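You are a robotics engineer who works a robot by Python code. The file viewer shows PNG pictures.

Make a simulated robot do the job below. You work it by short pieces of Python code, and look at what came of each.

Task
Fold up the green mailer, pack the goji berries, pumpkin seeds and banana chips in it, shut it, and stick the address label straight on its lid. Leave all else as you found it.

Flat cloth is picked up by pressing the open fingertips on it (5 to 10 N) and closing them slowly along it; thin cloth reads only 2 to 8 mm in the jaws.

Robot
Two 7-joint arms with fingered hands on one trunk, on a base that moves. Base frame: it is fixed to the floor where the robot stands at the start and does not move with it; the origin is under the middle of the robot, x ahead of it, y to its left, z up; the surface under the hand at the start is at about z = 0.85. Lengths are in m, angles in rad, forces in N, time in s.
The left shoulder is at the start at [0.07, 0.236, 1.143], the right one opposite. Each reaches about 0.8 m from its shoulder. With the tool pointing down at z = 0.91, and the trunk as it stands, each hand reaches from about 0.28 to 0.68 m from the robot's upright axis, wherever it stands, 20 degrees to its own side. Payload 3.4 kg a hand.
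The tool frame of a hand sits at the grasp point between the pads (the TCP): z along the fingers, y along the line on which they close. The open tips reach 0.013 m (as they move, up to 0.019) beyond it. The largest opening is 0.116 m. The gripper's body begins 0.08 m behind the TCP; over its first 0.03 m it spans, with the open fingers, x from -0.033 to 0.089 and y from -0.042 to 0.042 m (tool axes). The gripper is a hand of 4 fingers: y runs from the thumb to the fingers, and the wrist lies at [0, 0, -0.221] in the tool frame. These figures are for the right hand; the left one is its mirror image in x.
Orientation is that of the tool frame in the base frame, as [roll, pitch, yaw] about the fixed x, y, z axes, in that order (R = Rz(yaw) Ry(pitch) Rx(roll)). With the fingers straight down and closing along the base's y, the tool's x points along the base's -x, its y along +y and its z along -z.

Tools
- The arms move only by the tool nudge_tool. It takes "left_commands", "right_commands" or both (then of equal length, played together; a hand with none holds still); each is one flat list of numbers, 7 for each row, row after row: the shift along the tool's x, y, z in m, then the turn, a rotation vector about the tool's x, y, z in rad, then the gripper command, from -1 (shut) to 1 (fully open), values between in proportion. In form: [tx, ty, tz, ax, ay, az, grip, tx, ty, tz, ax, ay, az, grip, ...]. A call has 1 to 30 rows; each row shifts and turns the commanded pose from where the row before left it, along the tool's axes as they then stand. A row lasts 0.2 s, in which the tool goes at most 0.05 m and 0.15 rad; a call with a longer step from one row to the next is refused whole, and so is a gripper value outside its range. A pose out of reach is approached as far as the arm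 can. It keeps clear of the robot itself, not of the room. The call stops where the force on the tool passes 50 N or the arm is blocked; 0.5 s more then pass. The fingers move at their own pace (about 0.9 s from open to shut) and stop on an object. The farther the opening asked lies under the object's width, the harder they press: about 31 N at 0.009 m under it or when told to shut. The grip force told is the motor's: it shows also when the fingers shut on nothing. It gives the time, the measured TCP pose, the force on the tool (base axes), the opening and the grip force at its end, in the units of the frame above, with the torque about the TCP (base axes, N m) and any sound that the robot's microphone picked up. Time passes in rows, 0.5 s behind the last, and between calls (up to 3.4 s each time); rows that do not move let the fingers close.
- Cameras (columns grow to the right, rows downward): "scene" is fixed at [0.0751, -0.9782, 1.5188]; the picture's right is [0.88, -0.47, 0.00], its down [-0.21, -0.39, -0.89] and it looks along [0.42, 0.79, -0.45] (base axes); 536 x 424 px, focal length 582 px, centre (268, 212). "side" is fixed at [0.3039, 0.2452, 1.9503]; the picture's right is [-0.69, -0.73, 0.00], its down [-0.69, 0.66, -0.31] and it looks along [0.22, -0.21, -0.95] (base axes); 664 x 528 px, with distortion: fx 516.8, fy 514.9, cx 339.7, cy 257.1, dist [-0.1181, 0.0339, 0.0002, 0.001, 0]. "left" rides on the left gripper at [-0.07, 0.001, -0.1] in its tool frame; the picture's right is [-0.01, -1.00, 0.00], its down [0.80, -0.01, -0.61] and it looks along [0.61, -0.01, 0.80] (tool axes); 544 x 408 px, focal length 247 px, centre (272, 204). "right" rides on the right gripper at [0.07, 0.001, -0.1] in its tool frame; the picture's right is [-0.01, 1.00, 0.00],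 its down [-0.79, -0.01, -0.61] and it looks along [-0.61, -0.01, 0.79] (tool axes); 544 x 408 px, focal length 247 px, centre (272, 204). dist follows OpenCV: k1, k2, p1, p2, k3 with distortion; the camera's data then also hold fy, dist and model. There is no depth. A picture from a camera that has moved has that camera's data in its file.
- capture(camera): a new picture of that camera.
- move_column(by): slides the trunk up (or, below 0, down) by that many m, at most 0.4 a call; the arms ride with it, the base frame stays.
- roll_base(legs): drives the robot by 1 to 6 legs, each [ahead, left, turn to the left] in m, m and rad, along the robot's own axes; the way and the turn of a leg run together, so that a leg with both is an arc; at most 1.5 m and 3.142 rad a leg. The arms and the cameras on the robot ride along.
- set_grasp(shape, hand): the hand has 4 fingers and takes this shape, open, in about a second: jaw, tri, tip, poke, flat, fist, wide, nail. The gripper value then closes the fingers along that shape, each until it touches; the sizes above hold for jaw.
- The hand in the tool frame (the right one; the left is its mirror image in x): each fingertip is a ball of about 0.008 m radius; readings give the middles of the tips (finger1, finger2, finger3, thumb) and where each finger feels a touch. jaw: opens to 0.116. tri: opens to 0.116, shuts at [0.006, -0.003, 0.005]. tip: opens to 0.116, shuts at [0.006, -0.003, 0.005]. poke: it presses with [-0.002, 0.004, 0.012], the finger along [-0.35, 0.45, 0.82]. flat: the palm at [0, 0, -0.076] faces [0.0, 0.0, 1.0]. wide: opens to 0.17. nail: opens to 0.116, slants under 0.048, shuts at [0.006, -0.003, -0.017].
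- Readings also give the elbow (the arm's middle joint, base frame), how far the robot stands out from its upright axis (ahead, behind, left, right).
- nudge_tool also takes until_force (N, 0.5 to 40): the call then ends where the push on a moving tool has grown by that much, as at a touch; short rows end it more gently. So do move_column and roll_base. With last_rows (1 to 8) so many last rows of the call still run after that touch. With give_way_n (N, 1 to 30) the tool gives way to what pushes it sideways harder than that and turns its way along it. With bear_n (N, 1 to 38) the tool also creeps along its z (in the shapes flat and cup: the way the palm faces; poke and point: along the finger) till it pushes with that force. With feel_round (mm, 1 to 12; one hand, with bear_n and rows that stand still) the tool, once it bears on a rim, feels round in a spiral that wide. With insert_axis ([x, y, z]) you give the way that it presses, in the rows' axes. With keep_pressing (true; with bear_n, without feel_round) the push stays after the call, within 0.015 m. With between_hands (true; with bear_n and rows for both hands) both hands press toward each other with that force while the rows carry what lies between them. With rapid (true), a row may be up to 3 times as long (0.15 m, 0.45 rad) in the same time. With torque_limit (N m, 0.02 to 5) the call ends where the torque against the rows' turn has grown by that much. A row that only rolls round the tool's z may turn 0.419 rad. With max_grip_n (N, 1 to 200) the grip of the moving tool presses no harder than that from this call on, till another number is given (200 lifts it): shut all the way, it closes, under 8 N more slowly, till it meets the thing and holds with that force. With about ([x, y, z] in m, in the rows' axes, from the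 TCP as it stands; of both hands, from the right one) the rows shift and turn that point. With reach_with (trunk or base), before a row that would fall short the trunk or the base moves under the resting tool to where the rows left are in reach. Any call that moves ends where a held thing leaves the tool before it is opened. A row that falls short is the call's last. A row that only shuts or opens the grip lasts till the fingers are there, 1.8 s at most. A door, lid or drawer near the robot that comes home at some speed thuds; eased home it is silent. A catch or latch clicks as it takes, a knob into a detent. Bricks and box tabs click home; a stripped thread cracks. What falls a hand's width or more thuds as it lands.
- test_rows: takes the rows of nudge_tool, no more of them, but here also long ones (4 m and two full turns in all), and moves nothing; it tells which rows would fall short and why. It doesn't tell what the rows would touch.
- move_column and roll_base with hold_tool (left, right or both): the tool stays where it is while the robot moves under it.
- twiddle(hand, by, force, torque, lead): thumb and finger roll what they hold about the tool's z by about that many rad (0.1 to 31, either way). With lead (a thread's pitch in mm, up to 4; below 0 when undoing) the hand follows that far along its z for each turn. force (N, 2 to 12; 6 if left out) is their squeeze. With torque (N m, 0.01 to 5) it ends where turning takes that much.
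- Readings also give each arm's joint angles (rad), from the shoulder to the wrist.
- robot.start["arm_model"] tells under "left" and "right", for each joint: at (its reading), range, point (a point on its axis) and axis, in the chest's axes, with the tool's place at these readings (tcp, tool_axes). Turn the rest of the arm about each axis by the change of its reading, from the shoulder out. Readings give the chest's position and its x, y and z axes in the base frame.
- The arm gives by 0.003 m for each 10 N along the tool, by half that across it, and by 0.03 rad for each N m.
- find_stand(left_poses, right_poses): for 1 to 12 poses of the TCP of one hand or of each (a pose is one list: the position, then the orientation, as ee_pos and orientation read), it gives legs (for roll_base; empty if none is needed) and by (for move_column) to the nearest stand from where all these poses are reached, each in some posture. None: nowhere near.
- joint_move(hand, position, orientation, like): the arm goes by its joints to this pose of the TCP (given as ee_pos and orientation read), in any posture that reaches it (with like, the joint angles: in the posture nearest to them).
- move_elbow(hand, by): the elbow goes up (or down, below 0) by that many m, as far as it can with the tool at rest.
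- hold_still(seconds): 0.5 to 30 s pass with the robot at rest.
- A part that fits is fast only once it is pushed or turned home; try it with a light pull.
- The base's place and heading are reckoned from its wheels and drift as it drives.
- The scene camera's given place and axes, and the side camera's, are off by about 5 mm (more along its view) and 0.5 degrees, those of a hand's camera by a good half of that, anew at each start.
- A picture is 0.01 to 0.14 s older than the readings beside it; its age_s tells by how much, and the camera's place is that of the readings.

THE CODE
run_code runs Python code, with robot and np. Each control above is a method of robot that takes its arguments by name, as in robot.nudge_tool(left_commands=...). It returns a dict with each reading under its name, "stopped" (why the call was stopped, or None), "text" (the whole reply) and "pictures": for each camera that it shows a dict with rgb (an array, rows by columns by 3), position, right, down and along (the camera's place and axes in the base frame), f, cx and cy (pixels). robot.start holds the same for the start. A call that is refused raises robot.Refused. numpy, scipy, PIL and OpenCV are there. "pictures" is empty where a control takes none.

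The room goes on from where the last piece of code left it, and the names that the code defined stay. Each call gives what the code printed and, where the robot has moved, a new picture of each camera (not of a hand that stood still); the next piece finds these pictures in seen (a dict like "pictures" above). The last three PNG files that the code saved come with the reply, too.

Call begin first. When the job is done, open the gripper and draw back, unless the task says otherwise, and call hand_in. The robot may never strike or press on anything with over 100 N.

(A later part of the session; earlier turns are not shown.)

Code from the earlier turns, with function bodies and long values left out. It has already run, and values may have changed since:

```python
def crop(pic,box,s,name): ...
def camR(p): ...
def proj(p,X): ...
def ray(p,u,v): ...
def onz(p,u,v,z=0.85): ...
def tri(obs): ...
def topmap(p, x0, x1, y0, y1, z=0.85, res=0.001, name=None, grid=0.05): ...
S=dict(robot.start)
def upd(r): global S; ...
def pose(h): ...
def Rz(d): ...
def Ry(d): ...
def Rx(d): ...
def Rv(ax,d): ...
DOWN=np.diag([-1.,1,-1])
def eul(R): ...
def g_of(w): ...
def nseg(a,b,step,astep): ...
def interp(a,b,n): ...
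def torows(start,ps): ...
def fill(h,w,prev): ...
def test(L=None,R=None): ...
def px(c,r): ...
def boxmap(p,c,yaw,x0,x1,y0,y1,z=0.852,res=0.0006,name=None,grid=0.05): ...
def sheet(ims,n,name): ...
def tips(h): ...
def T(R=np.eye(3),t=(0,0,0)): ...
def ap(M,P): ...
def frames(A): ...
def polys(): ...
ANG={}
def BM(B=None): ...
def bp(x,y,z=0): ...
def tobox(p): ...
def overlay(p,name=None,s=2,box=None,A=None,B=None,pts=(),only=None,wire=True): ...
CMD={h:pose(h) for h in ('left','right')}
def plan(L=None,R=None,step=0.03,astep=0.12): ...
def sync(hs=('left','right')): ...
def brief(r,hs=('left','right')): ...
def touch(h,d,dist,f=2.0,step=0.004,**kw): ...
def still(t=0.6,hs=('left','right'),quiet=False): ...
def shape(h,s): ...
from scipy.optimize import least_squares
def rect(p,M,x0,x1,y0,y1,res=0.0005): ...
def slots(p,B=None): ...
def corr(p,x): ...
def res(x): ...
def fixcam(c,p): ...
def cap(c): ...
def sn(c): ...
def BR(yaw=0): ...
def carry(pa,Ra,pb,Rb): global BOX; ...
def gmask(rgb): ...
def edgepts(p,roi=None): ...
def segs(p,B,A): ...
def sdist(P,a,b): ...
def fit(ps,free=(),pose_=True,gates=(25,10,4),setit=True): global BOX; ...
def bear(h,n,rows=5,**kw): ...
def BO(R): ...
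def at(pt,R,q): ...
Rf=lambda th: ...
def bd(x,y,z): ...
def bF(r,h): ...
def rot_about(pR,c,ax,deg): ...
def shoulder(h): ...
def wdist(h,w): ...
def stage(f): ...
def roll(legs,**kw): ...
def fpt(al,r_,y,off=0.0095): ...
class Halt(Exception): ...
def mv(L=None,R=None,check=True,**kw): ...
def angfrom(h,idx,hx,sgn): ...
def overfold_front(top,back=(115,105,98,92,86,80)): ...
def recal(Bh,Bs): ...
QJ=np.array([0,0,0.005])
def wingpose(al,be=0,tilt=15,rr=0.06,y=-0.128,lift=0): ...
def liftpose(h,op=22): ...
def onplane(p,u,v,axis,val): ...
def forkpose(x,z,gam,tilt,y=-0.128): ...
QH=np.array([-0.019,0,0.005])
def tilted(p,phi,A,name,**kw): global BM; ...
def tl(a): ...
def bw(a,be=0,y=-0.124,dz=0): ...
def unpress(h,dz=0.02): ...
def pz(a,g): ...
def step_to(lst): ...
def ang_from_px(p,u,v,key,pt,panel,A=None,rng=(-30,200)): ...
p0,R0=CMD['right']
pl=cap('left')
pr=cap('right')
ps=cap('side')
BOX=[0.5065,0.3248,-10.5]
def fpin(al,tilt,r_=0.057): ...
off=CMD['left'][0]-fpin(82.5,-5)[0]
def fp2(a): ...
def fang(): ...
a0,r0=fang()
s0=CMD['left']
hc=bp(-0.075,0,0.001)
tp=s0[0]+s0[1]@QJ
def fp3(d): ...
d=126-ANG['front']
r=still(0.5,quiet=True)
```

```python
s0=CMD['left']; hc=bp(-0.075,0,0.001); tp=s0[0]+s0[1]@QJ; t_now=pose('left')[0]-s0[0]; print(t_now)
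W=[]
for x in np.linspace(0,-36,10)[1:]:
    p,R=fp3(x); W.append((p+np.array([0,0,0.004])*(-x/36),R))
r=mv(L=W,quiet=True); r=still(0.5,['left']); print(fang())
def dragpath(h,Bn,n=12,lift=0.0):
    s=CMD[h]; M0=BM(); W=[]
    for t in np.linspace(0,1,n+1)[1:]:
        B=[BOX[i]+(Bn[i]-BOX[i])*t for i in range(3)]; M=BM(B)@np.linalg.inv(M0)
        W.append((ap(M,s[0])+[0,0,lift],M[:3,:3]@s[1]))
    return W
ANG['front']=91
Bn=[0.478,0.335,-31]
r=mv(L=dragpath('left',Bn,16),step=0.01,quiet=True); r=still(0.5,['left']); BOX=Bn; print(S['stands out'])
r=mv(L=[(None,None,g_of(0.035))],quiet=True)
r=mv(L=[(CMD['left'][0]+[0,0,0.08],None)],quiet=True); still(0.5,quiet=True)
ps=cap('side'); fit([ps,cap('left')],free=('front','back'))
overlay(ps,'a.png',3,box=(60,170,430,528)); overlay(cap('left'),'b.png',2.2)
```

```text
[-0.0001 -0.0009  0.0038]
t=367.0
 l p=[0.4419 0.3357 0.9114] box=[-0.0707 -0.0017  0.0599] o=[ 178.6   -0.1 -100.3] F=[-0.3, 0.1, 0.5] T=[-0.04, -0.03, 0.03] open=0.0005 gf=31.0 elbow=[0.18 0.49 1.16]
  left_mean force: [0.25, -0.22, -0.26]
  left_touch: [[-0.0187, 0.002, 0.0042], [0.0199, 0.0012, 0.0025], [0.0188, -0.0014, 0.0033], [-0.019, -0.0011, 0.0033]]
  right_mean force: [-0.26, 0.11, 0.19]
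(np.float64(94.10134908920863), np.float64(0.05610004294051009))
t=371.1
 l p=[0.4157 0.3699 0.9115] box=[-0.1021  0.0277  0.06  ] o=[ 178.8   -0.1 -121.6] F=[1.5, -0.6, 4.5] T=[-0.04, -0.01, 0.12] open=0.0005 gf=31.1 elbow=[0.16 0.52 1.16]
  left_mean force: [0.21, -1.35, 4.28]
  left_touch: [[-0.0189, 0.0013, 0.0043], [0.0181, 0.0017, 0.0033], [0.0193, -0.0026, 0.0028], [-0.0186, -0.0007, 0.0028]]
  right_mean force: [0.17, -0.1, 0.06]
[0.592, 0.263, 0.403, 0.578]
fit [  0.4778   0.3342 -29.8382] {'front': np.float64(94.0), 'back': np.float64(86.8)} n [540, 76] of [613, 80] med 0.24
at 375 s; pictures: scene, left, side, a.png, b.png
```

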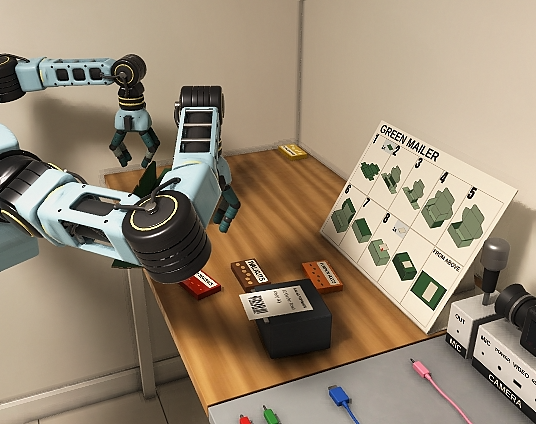

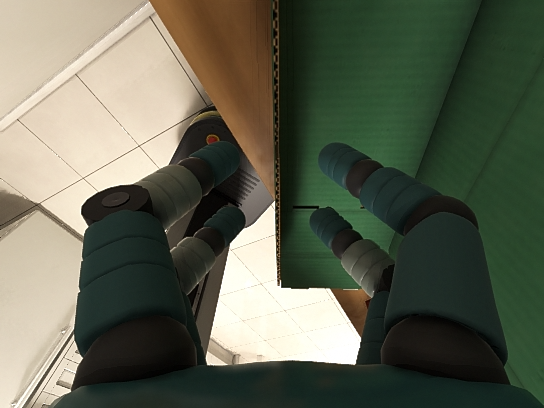

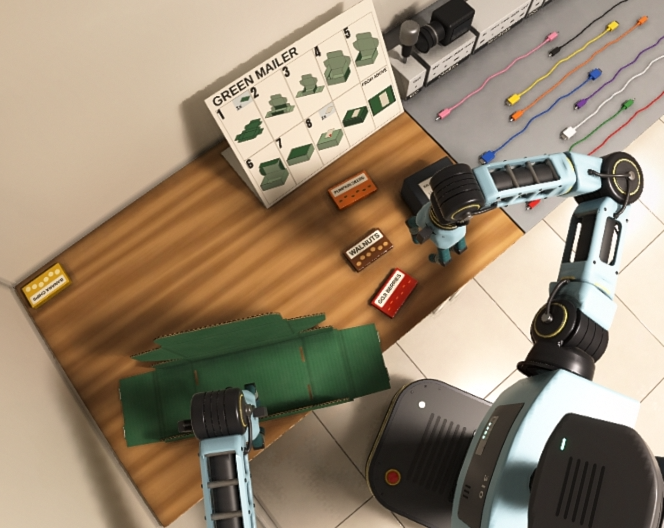

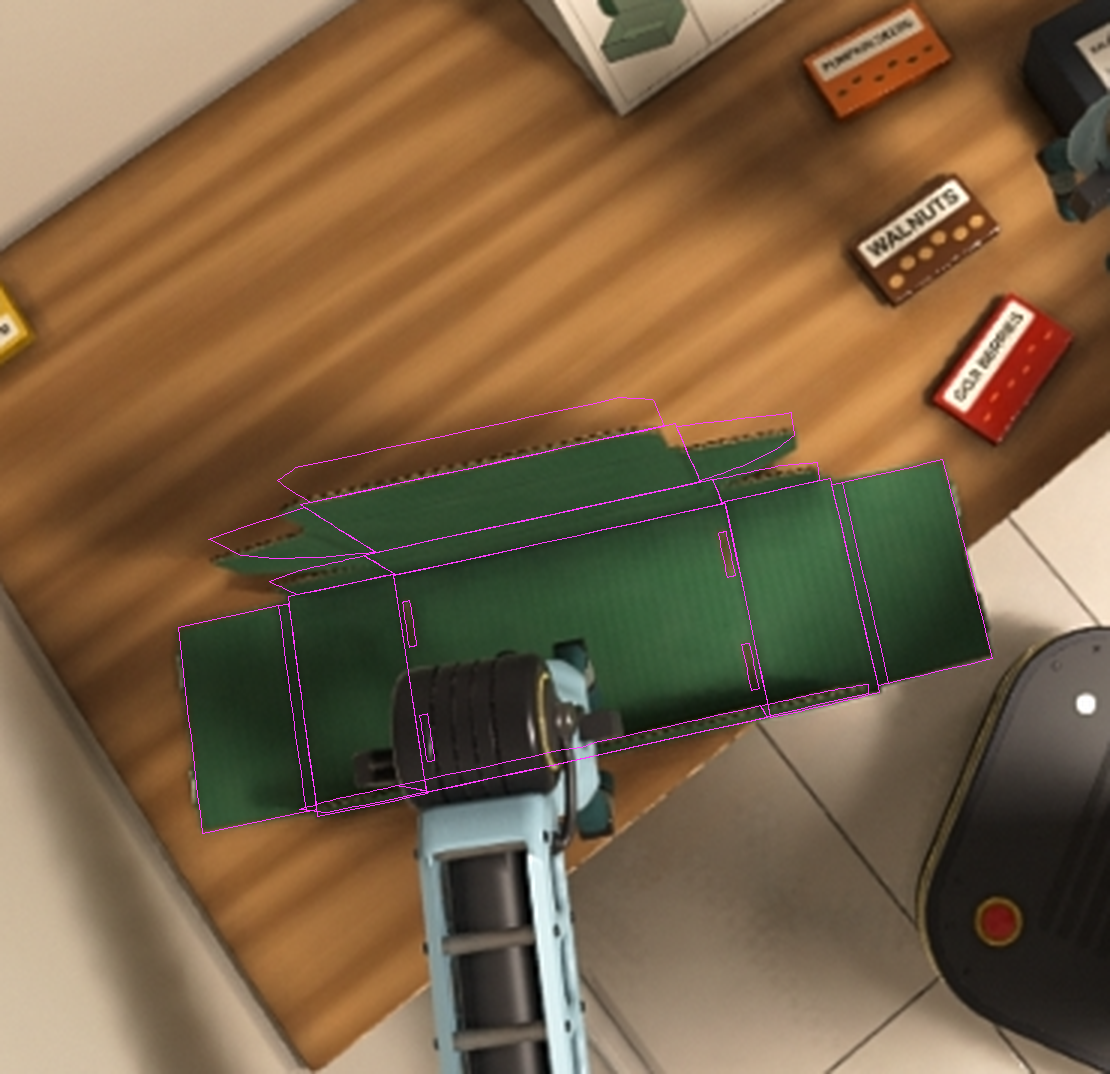

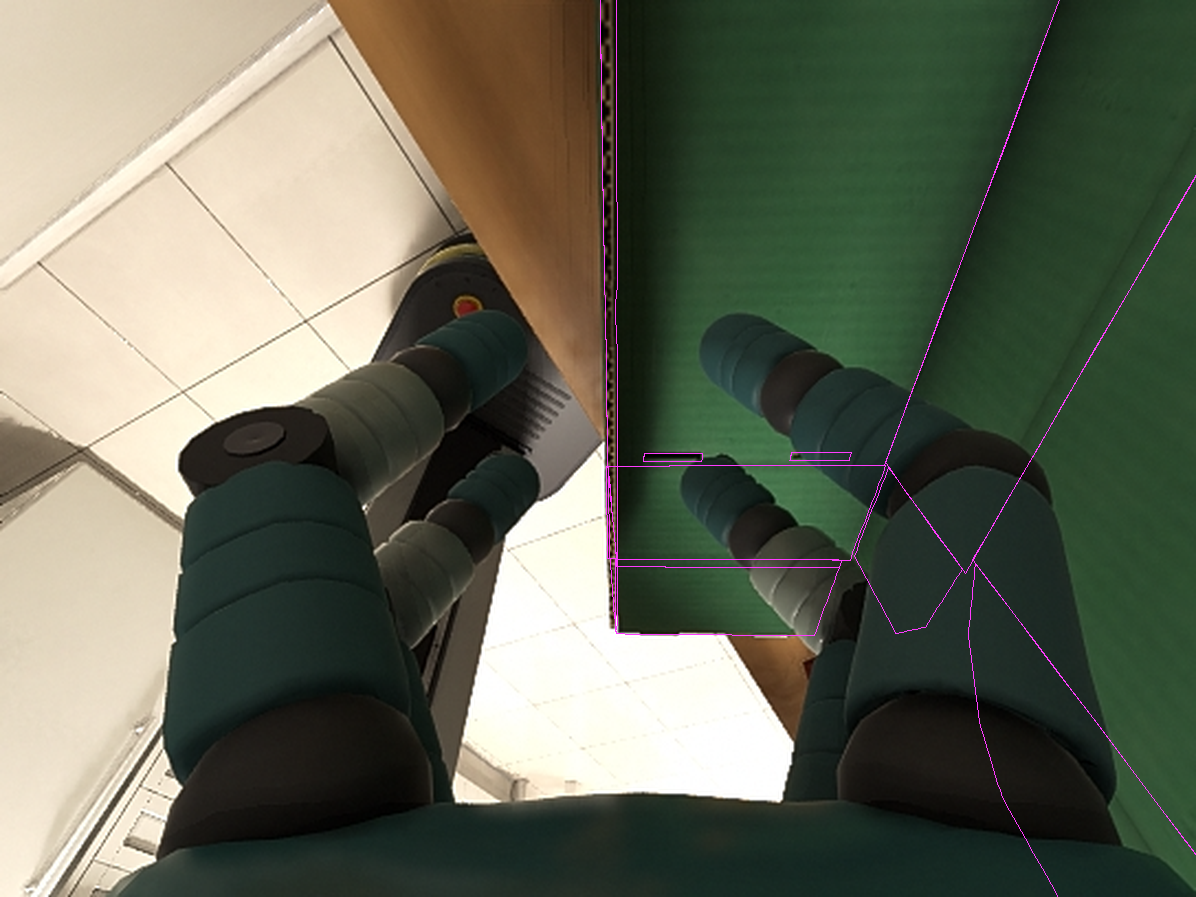

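```python
ANG.update(front=92,back=93)
def goto(x,y,hd,first='move'):
    X,Y,Hh=S['robot x, y, heading']; d=Rz(-np.degrees(Hh))@np.array([x-X,y-Y,0]); t=np.radians(hd)-Hh
    if first=='move': legs=[[d[0],d[1],0],[0,0,t]]
    else:
        d=Rz(-hd)@np.array([x-X,y-Y,0]); legs=[[0,0,t],[d[0],d[1],0]]
    legs=[[float(v) for v in l] for l in legs if np.linalg.norm(l)>0.004]
    return roll(legs)
r=mv(L=[(CMD['left'][0]+[0,0.0,0.02],None)],quiet=True)
goto(-0.12,0.14,0)
print(S['left_ee_pos'],S['right_ee_pos'])
r=mv(L=[(bp(-0.06,0.04,0.16),BR(120)),at(bp(-0.03,0.06,0.14),BO(Ry(-10)@Rz(180)@DOWN),QH)+(g_of(0.05),)],quiet=True)
r=mv(R=[(bp(-0.02,-0.26,0.15),BO(Rx(20)@Rz(90)@DOWN),g_of(0.05))]); still(0.5,quiet=True); print(S['right_joint angles'],S['stands out'])
pl=cap('left');pr=cap('right');ps=cap('side')
print([o[3] for o in slots(pl)],[o[3] for o in slots(pr)])
fit([pr],setit=False); fit([ps],setit=False)
overlay(pl,'a.png',2.2); overlay(pr,'b.png',2.2)
```

```text
robot [-0.1226, 0.1408, -0.013] [0.593, 0.263, 0.394, 0.577] None
[0.3858, 0.2328, 1.0117] [0.2021, -0.1978, 1.0302]
t=387.3
 r p=[0.3321 0.1206 0.9989] box=[-0.0201 -0.2578  0.1474] o=[-180.    19.8 -119.7] F=[-0.4, -0.3, 0.3] T=[0.0, 0.0, -0.01] open=0.0500 gf=0.0 elbow=[ 0.19 -0.2   1.09]
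[1.274, 0.499, -1.051, 1.915, -1.794, 1.665, 1.799] [0.667, 0.263, 0.452, 0.414]
[array([0.0395, 0.1157, 0.001 ]), array([ 0.0395, -0.1121,  0.001 ])] []
fit [  0.482    0.3326 -30.9196] {} n [563] of [590] med 0.78
fit [  0.4875   0.329  -27.8842] {} n [454] of [517] med 0.90
at 388 s; pictures: scene, right, left, side, a.png, b.png
```

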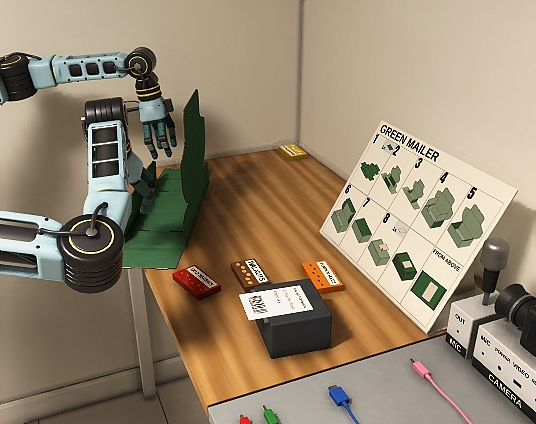

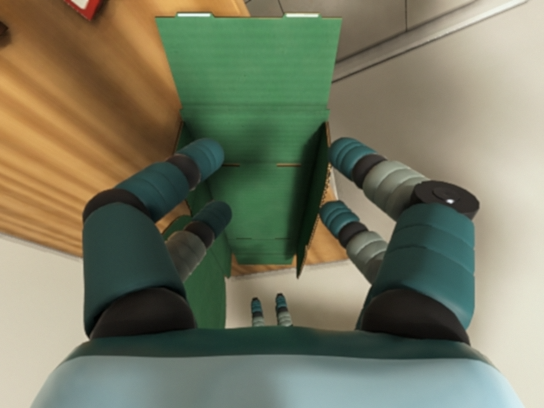

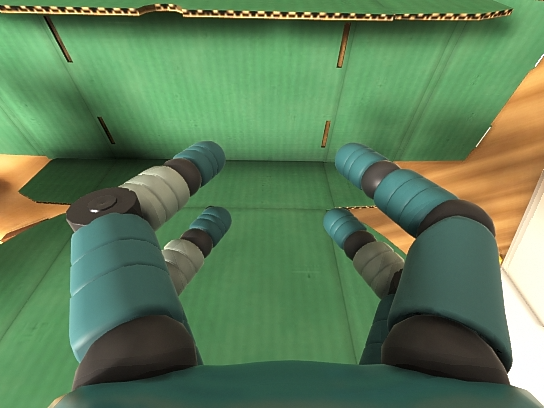

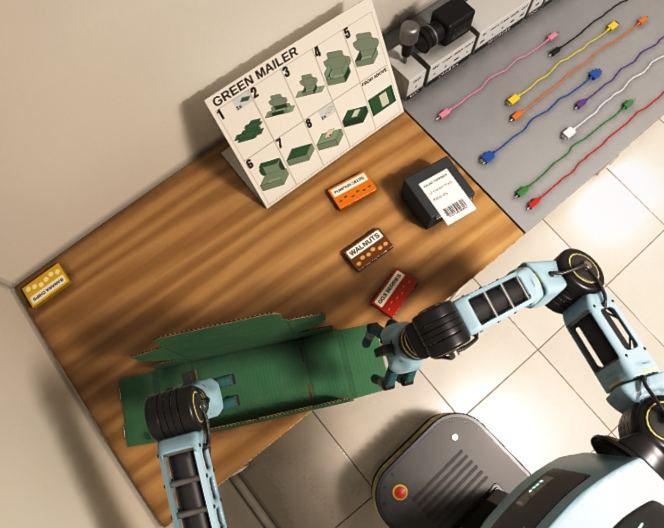

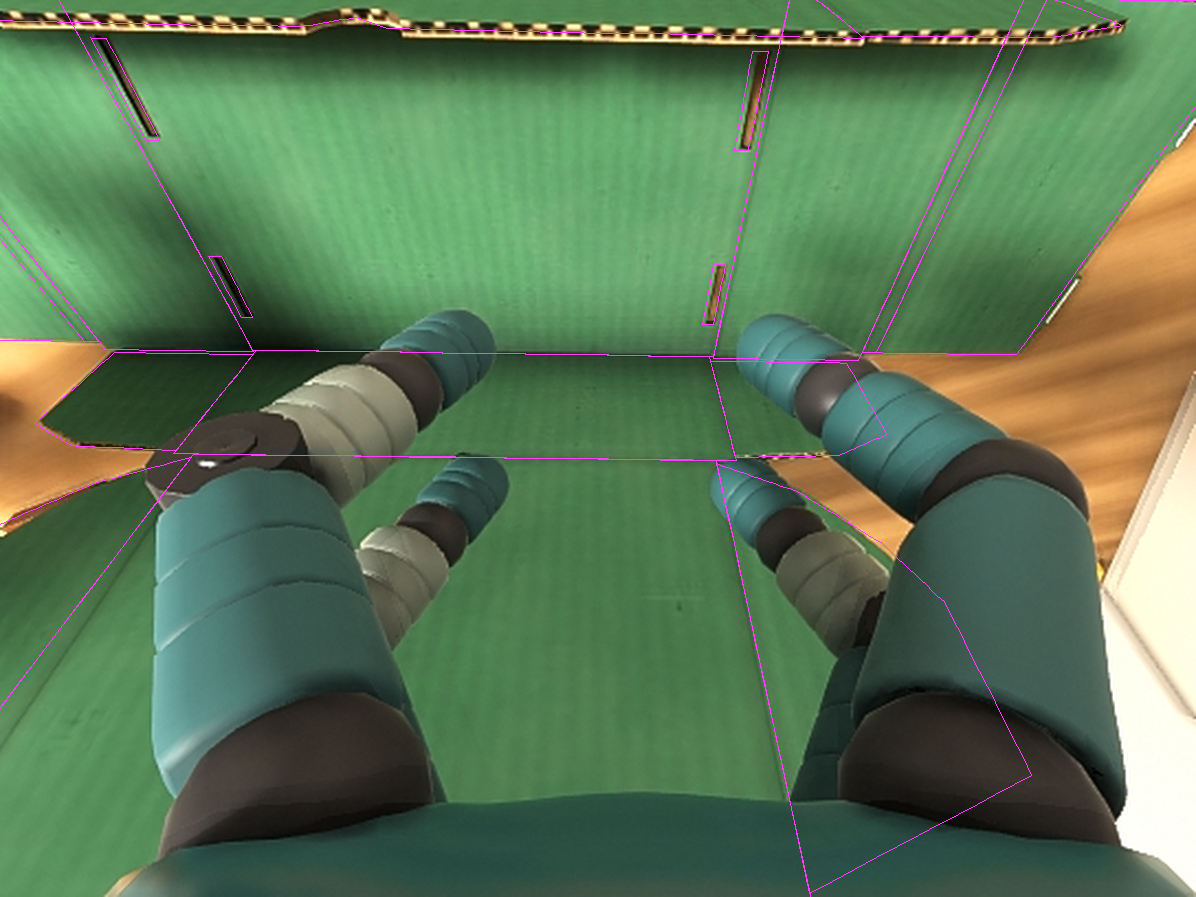

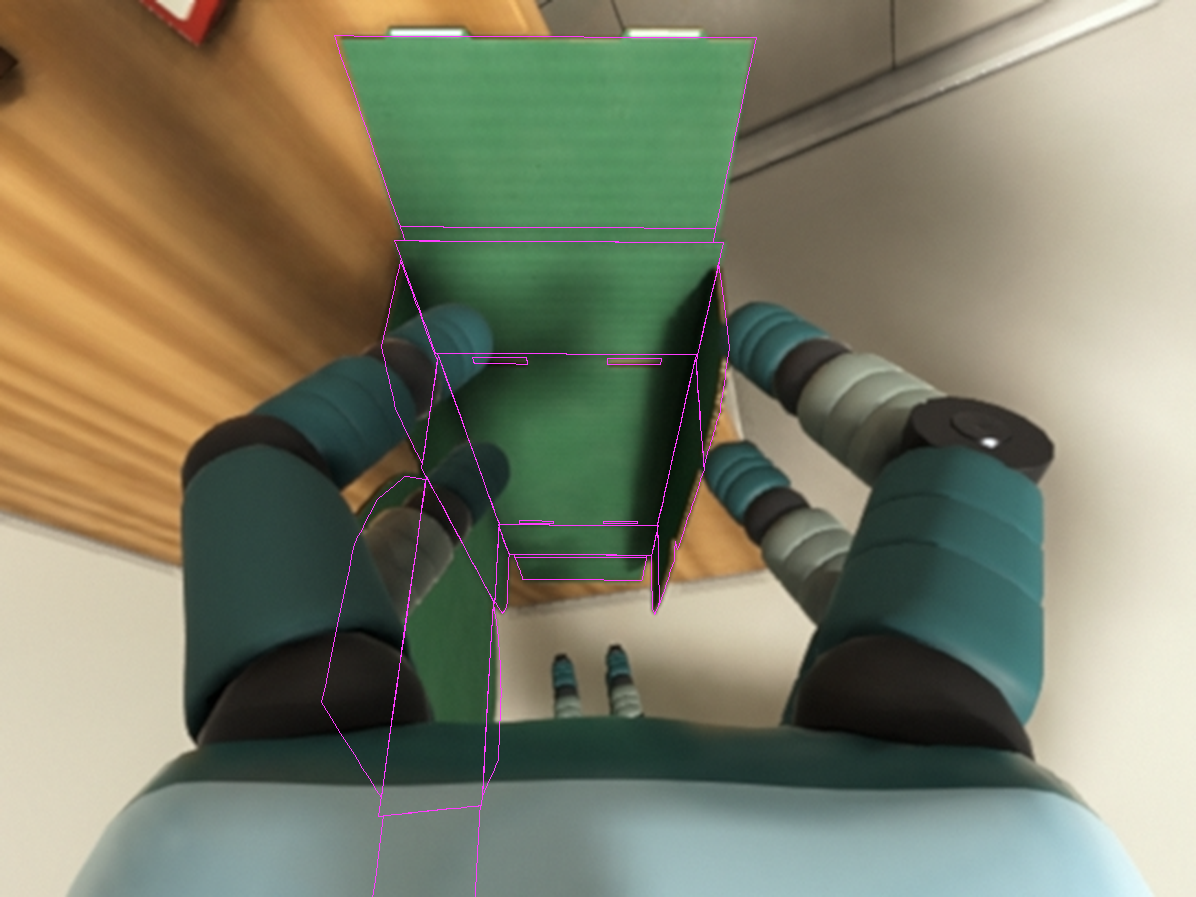

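```python
RH=BO(Ry(-10)@Rz(180)@DOWN)
r=mv(L=[at(bp(-0.022,0.055,0.10),RH,QH),at(bp(-0.022,0.055,0.016),RH,QH)],quiet=True,step=0.02)
r=bear('left',18,rows=6,keep_pressing=True)
def earpose(e,sx,sy,r_=0.05,z=0.05,tilt=52):
    # sx=+1 back, -1 front ; sy=-1 right, +1 left
    a=np.radians(e); hx=sx*0.076+(-sx)*0.002
    c=np.array([hx-sx*r_*np.sin(a)+sx*0.0095*np.cos(a), sy*(0.1185+r_*np.cos(a)+0.0095*np.sin(a)), z])
    R=BO(Rx(-sy*tilt)@Rz(90)@DOWN)
    side=-sx if e<90 else sx      # which ball (in box x) meets the ear
    w=np.clip((e-70)/40,0,1); yb=(-sx)*(1-2*w)*0.007
    qx=-0.019 if sy<0 else 0.019
    return at(bp(*c),R,np.array([qx,-yb,0.005]))
def fold_ear(h,sx,sy,top=126,start=-35):
    K=h[0].upper()
    p,R=earpose(start,sx,sy); a=bd(0,sy*0.06,0.0)
    mv(**{K:[(p+a+[0,0,0.07],R,g_of(0.001)),(p+a,R),(p,R)]},quiet=True)
    for es in (list(range(start+10,50,10)),list(range(55,100,10)),list(range(102,top-3,7))+[top]):
        r=mv(**{K:[earpose(e,sx,sy) for e in es]},quiet=True); r=still(0.5,quiet=True); print(es[-1],bF(r,h),r.get(h+'_touch'))
        if np.linalg.norm(bF(r,h))>9: raise Halt('force')
    pk=cap(h)
    r=mv(**{K:[earpose(e,sx,sy) for e in (115,105,95,85)]},quiet=True)
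    r=mv(**{K:[(bp(0,sy*0.20,0.075),CMD[h][1])]},quiet=True); still(0.5,quiet=True)
    return pk
pk=fold_ear('right',-1,-1)
overlay(pk,'a.png',2.2,A={**ANG,'eFR':126}); ANG['eFR']=90; overlay(cap('right'),'b.png',2.2); overlay(cap('side'),'c.png',4,box=(160,280,420,470))
```

```text
t=392.0
 l p=[0.5044 0.3826 0.8697] box=[-0.001   0.0552  0.0182] o=[-179.8   -9.5  -30. ] F=[-2.0, 3.5, 19.8] T=[0.26, 0.39, -0.07] open=0.0500 gf=0.1 elbow=[0.19 0.51 1.13]
  left_mean force: [-1.17, 1.52, 11.04]
  left_still pressing with: 18
  left_touch: [[-0.0226, 0.0351, 0.0135], None, None, [-0.0242, -0.0375, 0.013]]
  right_mean force: [0.05, -0.18, 0.31]
45 [-7.6823 -6.3433  1.58  ] [None, None, [-0.0174, -0.0268, -0.0111], None]
Traceback (most recent call last):
  File "code55", line 25, in <module>
    pk=fold_ear('right',-1,-1)
  File "code55", line 20, in fold_ear
    if np.linalg.norm(bF(r,h))>9: raise Halt('force')
                                  ^^^^^^^^^^^^^^^^^^^
Halt: force
at 398 s; pictures: scene, right, left, side
```

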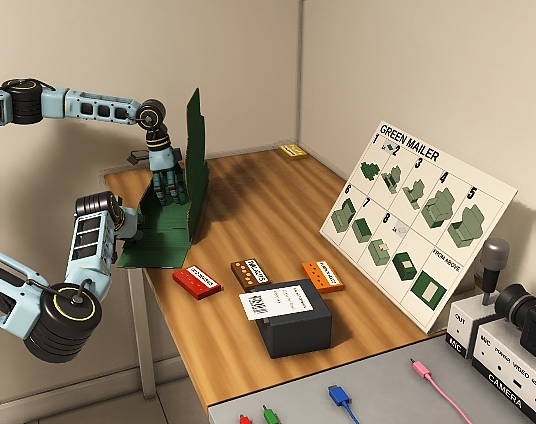

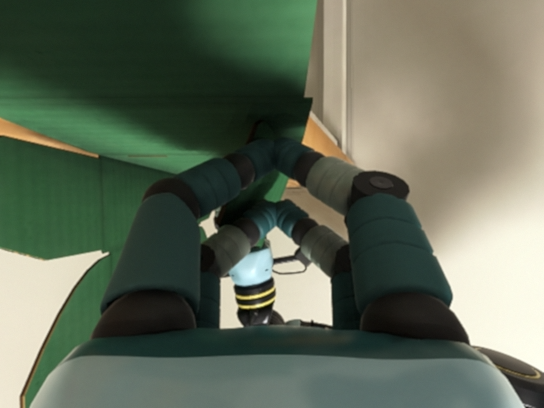

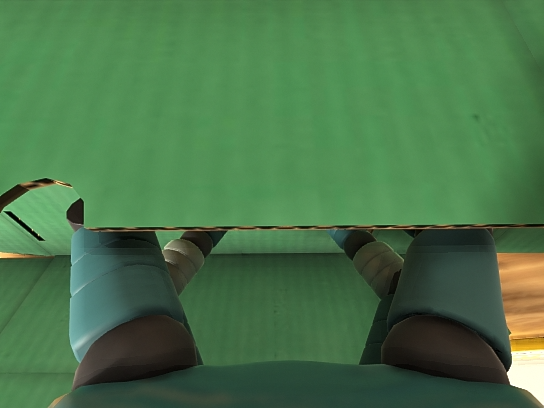

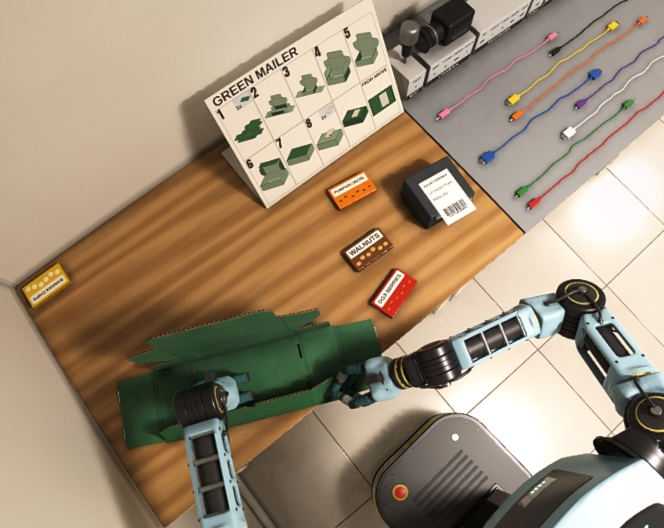

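```python
crop(sn('side'),(160,280,420,470),4,'a.png')
r=mv(R=[earpose(e,-1,-1) for e in (35,25,15,5,-5,-15,-25,-35)],quiet=True)
p,R=CMD['right']
r=mv(R=[(p+bd(0,-0.06,0.02),R),(bp(-0.03,-0.27,0.15),BO(Rx(20)@Rz(90)@DOWN),g_of(0.05))],quiet=True); r=still(0.8)
overlay(cap('right'),'b.png',2.2); overlay(cap('side'),'c.png',4,box=(100,280,420,470))
```

```text
t=403.6
 l p=[0.5059 0.3808 0.8696] box=[0.0012 0.0544 0.0181] o=[-179.9   -9.7  -29.6] F=[0.8, 0.6, 16.6] T=[0.09, 0.33, -0.11] open=0.0509 gf=0.1 elbow=[0.19 0.51 1.13]
 r p=[0.3185 0.1149 1.0033] box=[-0.0291 -0.2695  0.1518] o=[-180.    19.8 -119.8] F=[0.5, 0.3, 0.7] T=[-0.02, -0.01, 0.0] open=0.0495 gf=0.0 elbow=[ 0.19 -0.21  1.09]
  left_mean force: [0.45, 1.01, 17.69]
  left_still pressing with: 18
  left_touch: [[-0.0227, 0.0361, 0.0127], None, None, [-0.0224, -0.0363, 0.0127]]
  right_mean force: [0.33, -0.01, 0.27]
at 404 s; pictures: scene, right, side, a.png, b.png, c.png
```

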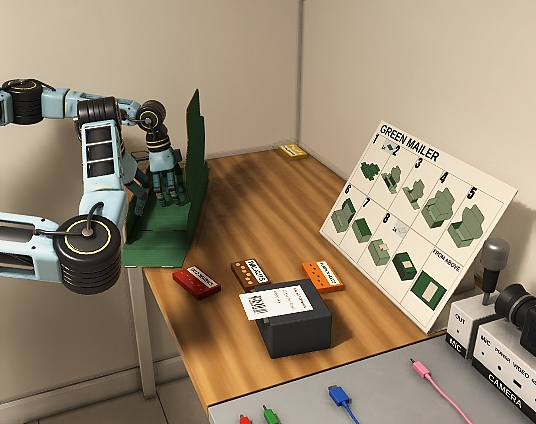

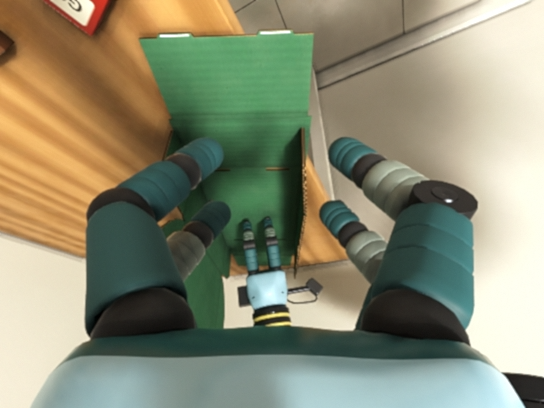

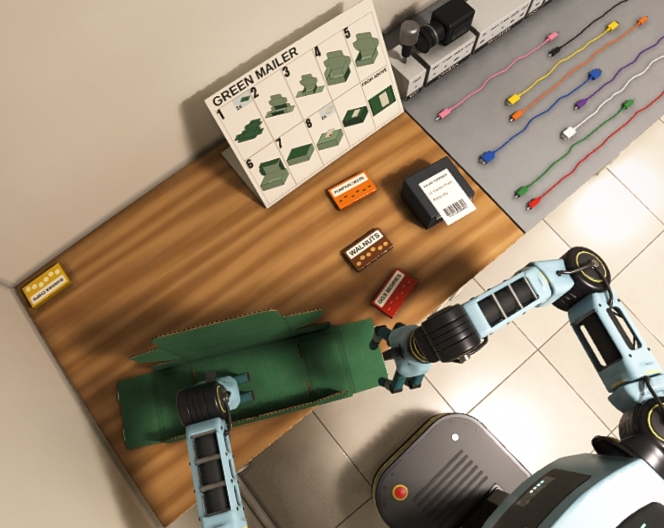

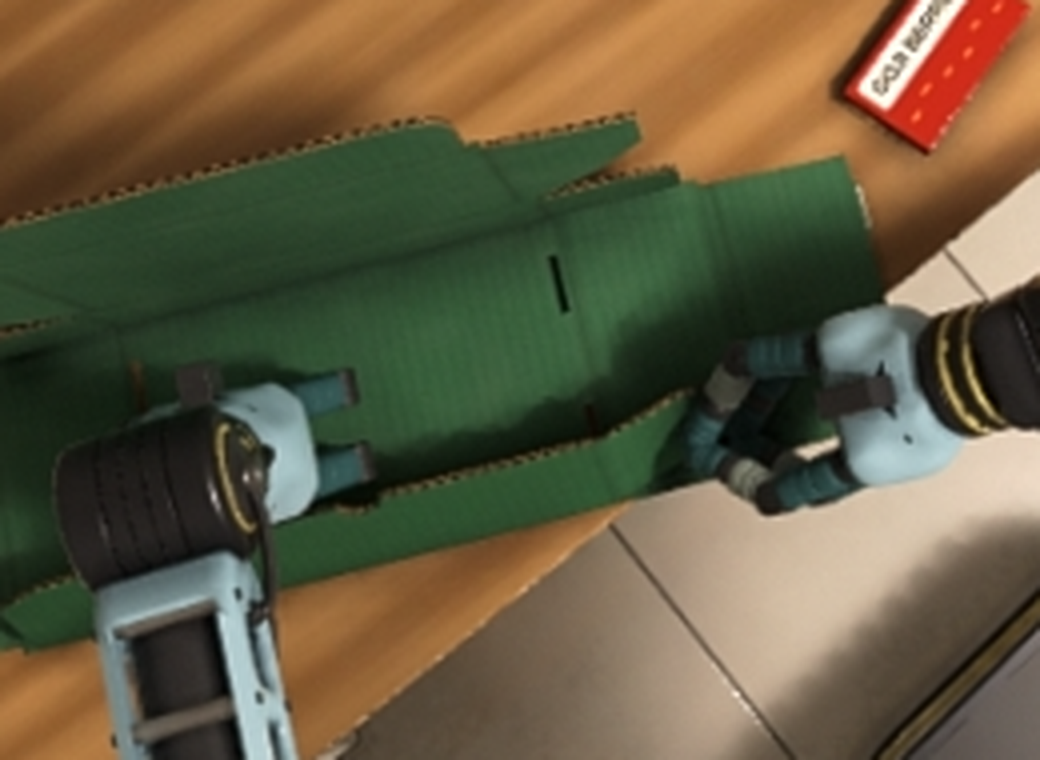

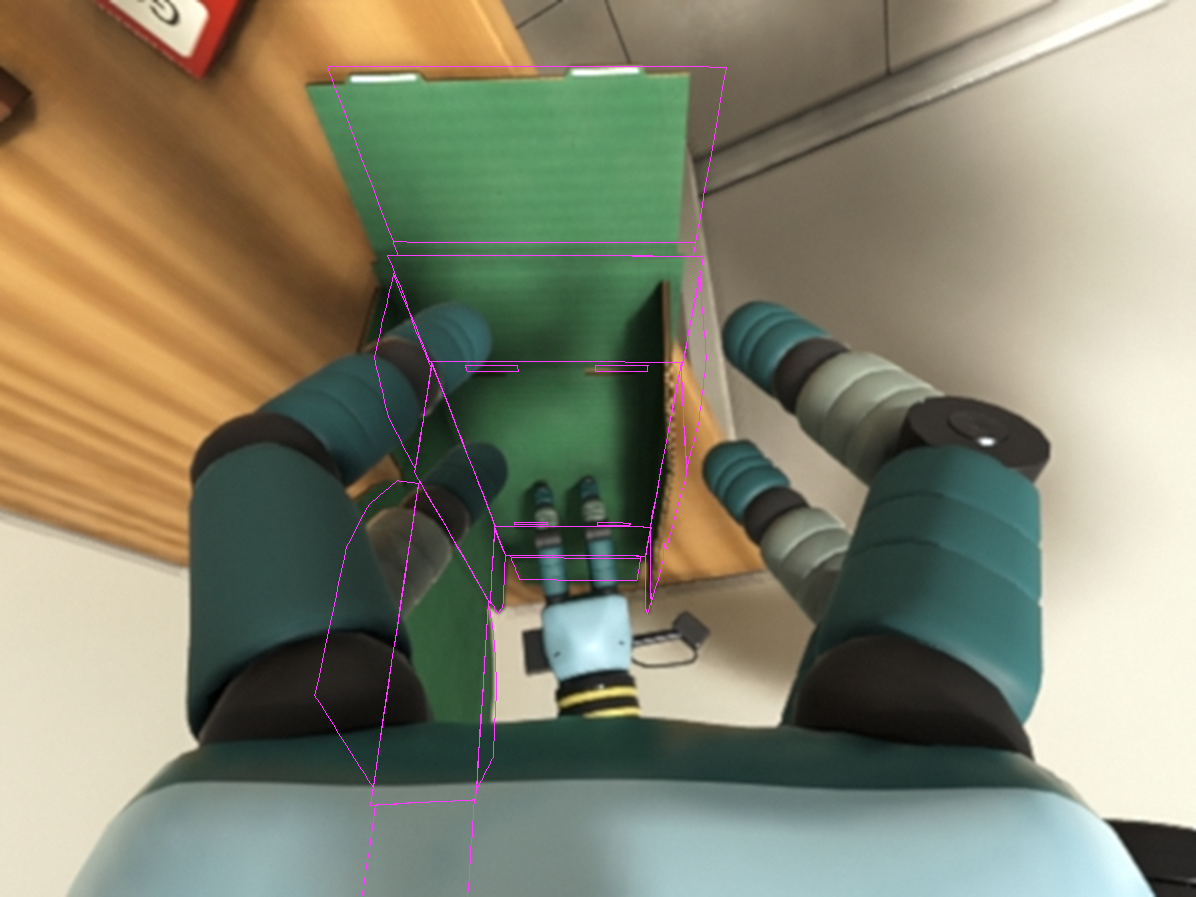

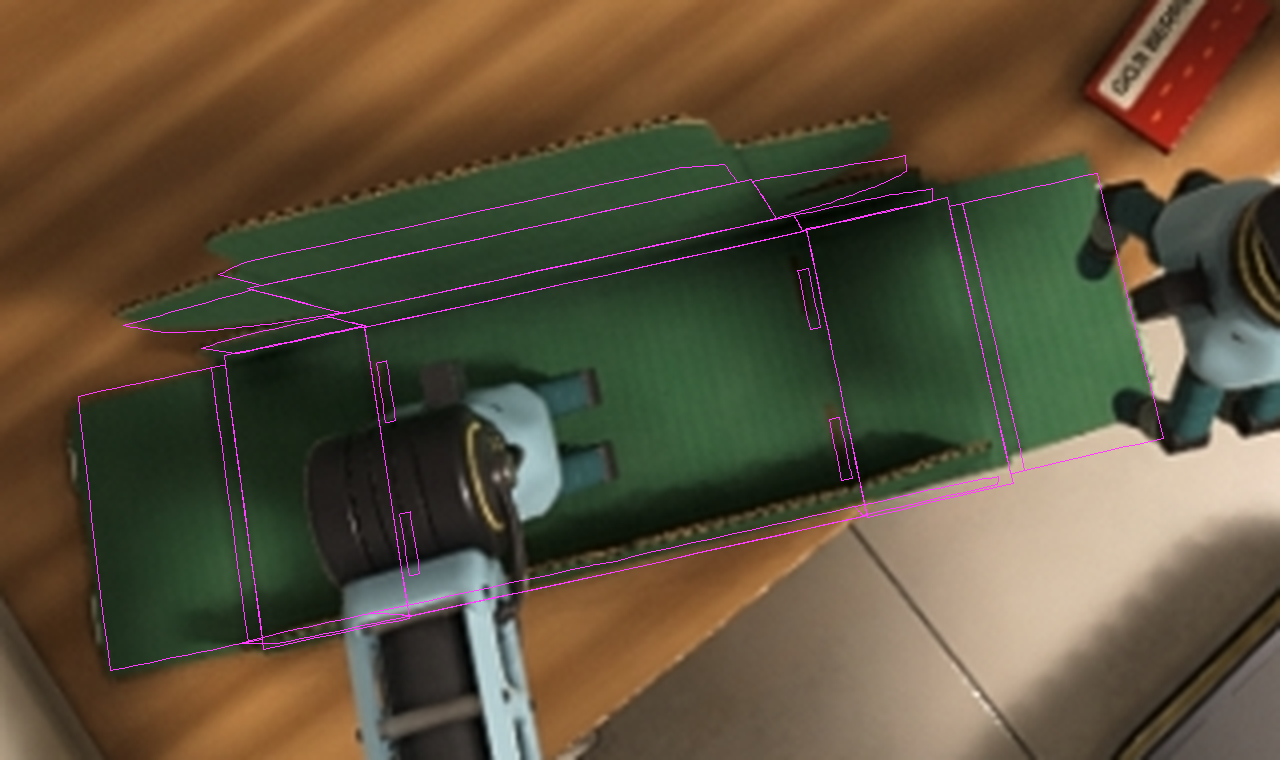

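```python
def fitpts(obs,free=(),pose_=True,setit=True):
    # obs: (pic,u,v,panel,point or segment)
    global BOX
    x0=np.r_[BOX[0]*1000,BOX[1]*1000,BOX[2],[ANG.get(k,0) for k in free]]
    def un(x): return ([x[0]/1000,x[1]/1000,x[2]] if pose_ else BOX),{**ANG,**dict(zip(free,x[3:]))}
    def rs(x):
        B,A=un(x); F=frames(A); M=BM(B); o=[]
        for p,u,v,k,q in obs:
            w=proj(p,ap(M@F[k],np.array(q,float)))
            if w.ndim==1: o+=list(w-[u,v])
            else:
                d=w[1]-w[0]; d/=np.linalg.norm(d); e=np.array([u,v])-w[0]; o.append(d[0]*e[1]-d[1]*e[0])
        return np.r_[o,(x-x0)*0.01]
    s=least_squares(rs,x0); B,A=un(s.x); print('fitpts',np.round(B,4),{k:round(A[k],1) for k in free},'res',np.round(s.fun[:-len(x0)],1))
    if setit: BOX=list(B); ANG.update(A)
def slotobs(p): return [(p,o[2][0],o[2][1],'base',[o[0]*0.0404,o[1]*0.1142,0.0003]) for o in slots(p)]
unpress('left')
r=mv(L=[(bp(-0.02,0.04,0.12),BO(Ry(-10)@Rz(180)@DOWN)),(bp(-0.035,0.04,0.15),BO(Ry(-5)@Rz(180)@DOWN))],quiet=True); still(0.6,quiet=True)
pl=cap('left'); pr=cap('right'); print(len(slots(pl)))
ob=slotobs(pl)+[(pr,308/2.2,86/2.2,'iR',[0.074,0.072,0.001]),(pr,689/2.2,73/2.2,'iR',[0.074,-0.072,0.001])]
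fitpts(ob); ANG.update(front=98,eFR=3,back=91)
overlay(pl,'a.png',2.2); overlay(pr,'b.png',2.2); overlay(cap('side'),'c.png',4,box=(100,280,420,470))
```

```text
0
fitpts [  0.4835   0.3386 -27.9595] {} res [-1.8  0.8  1.8  0.2]
at 408 s; pictures: scene, left, side, a.png, b.png, c.png
```

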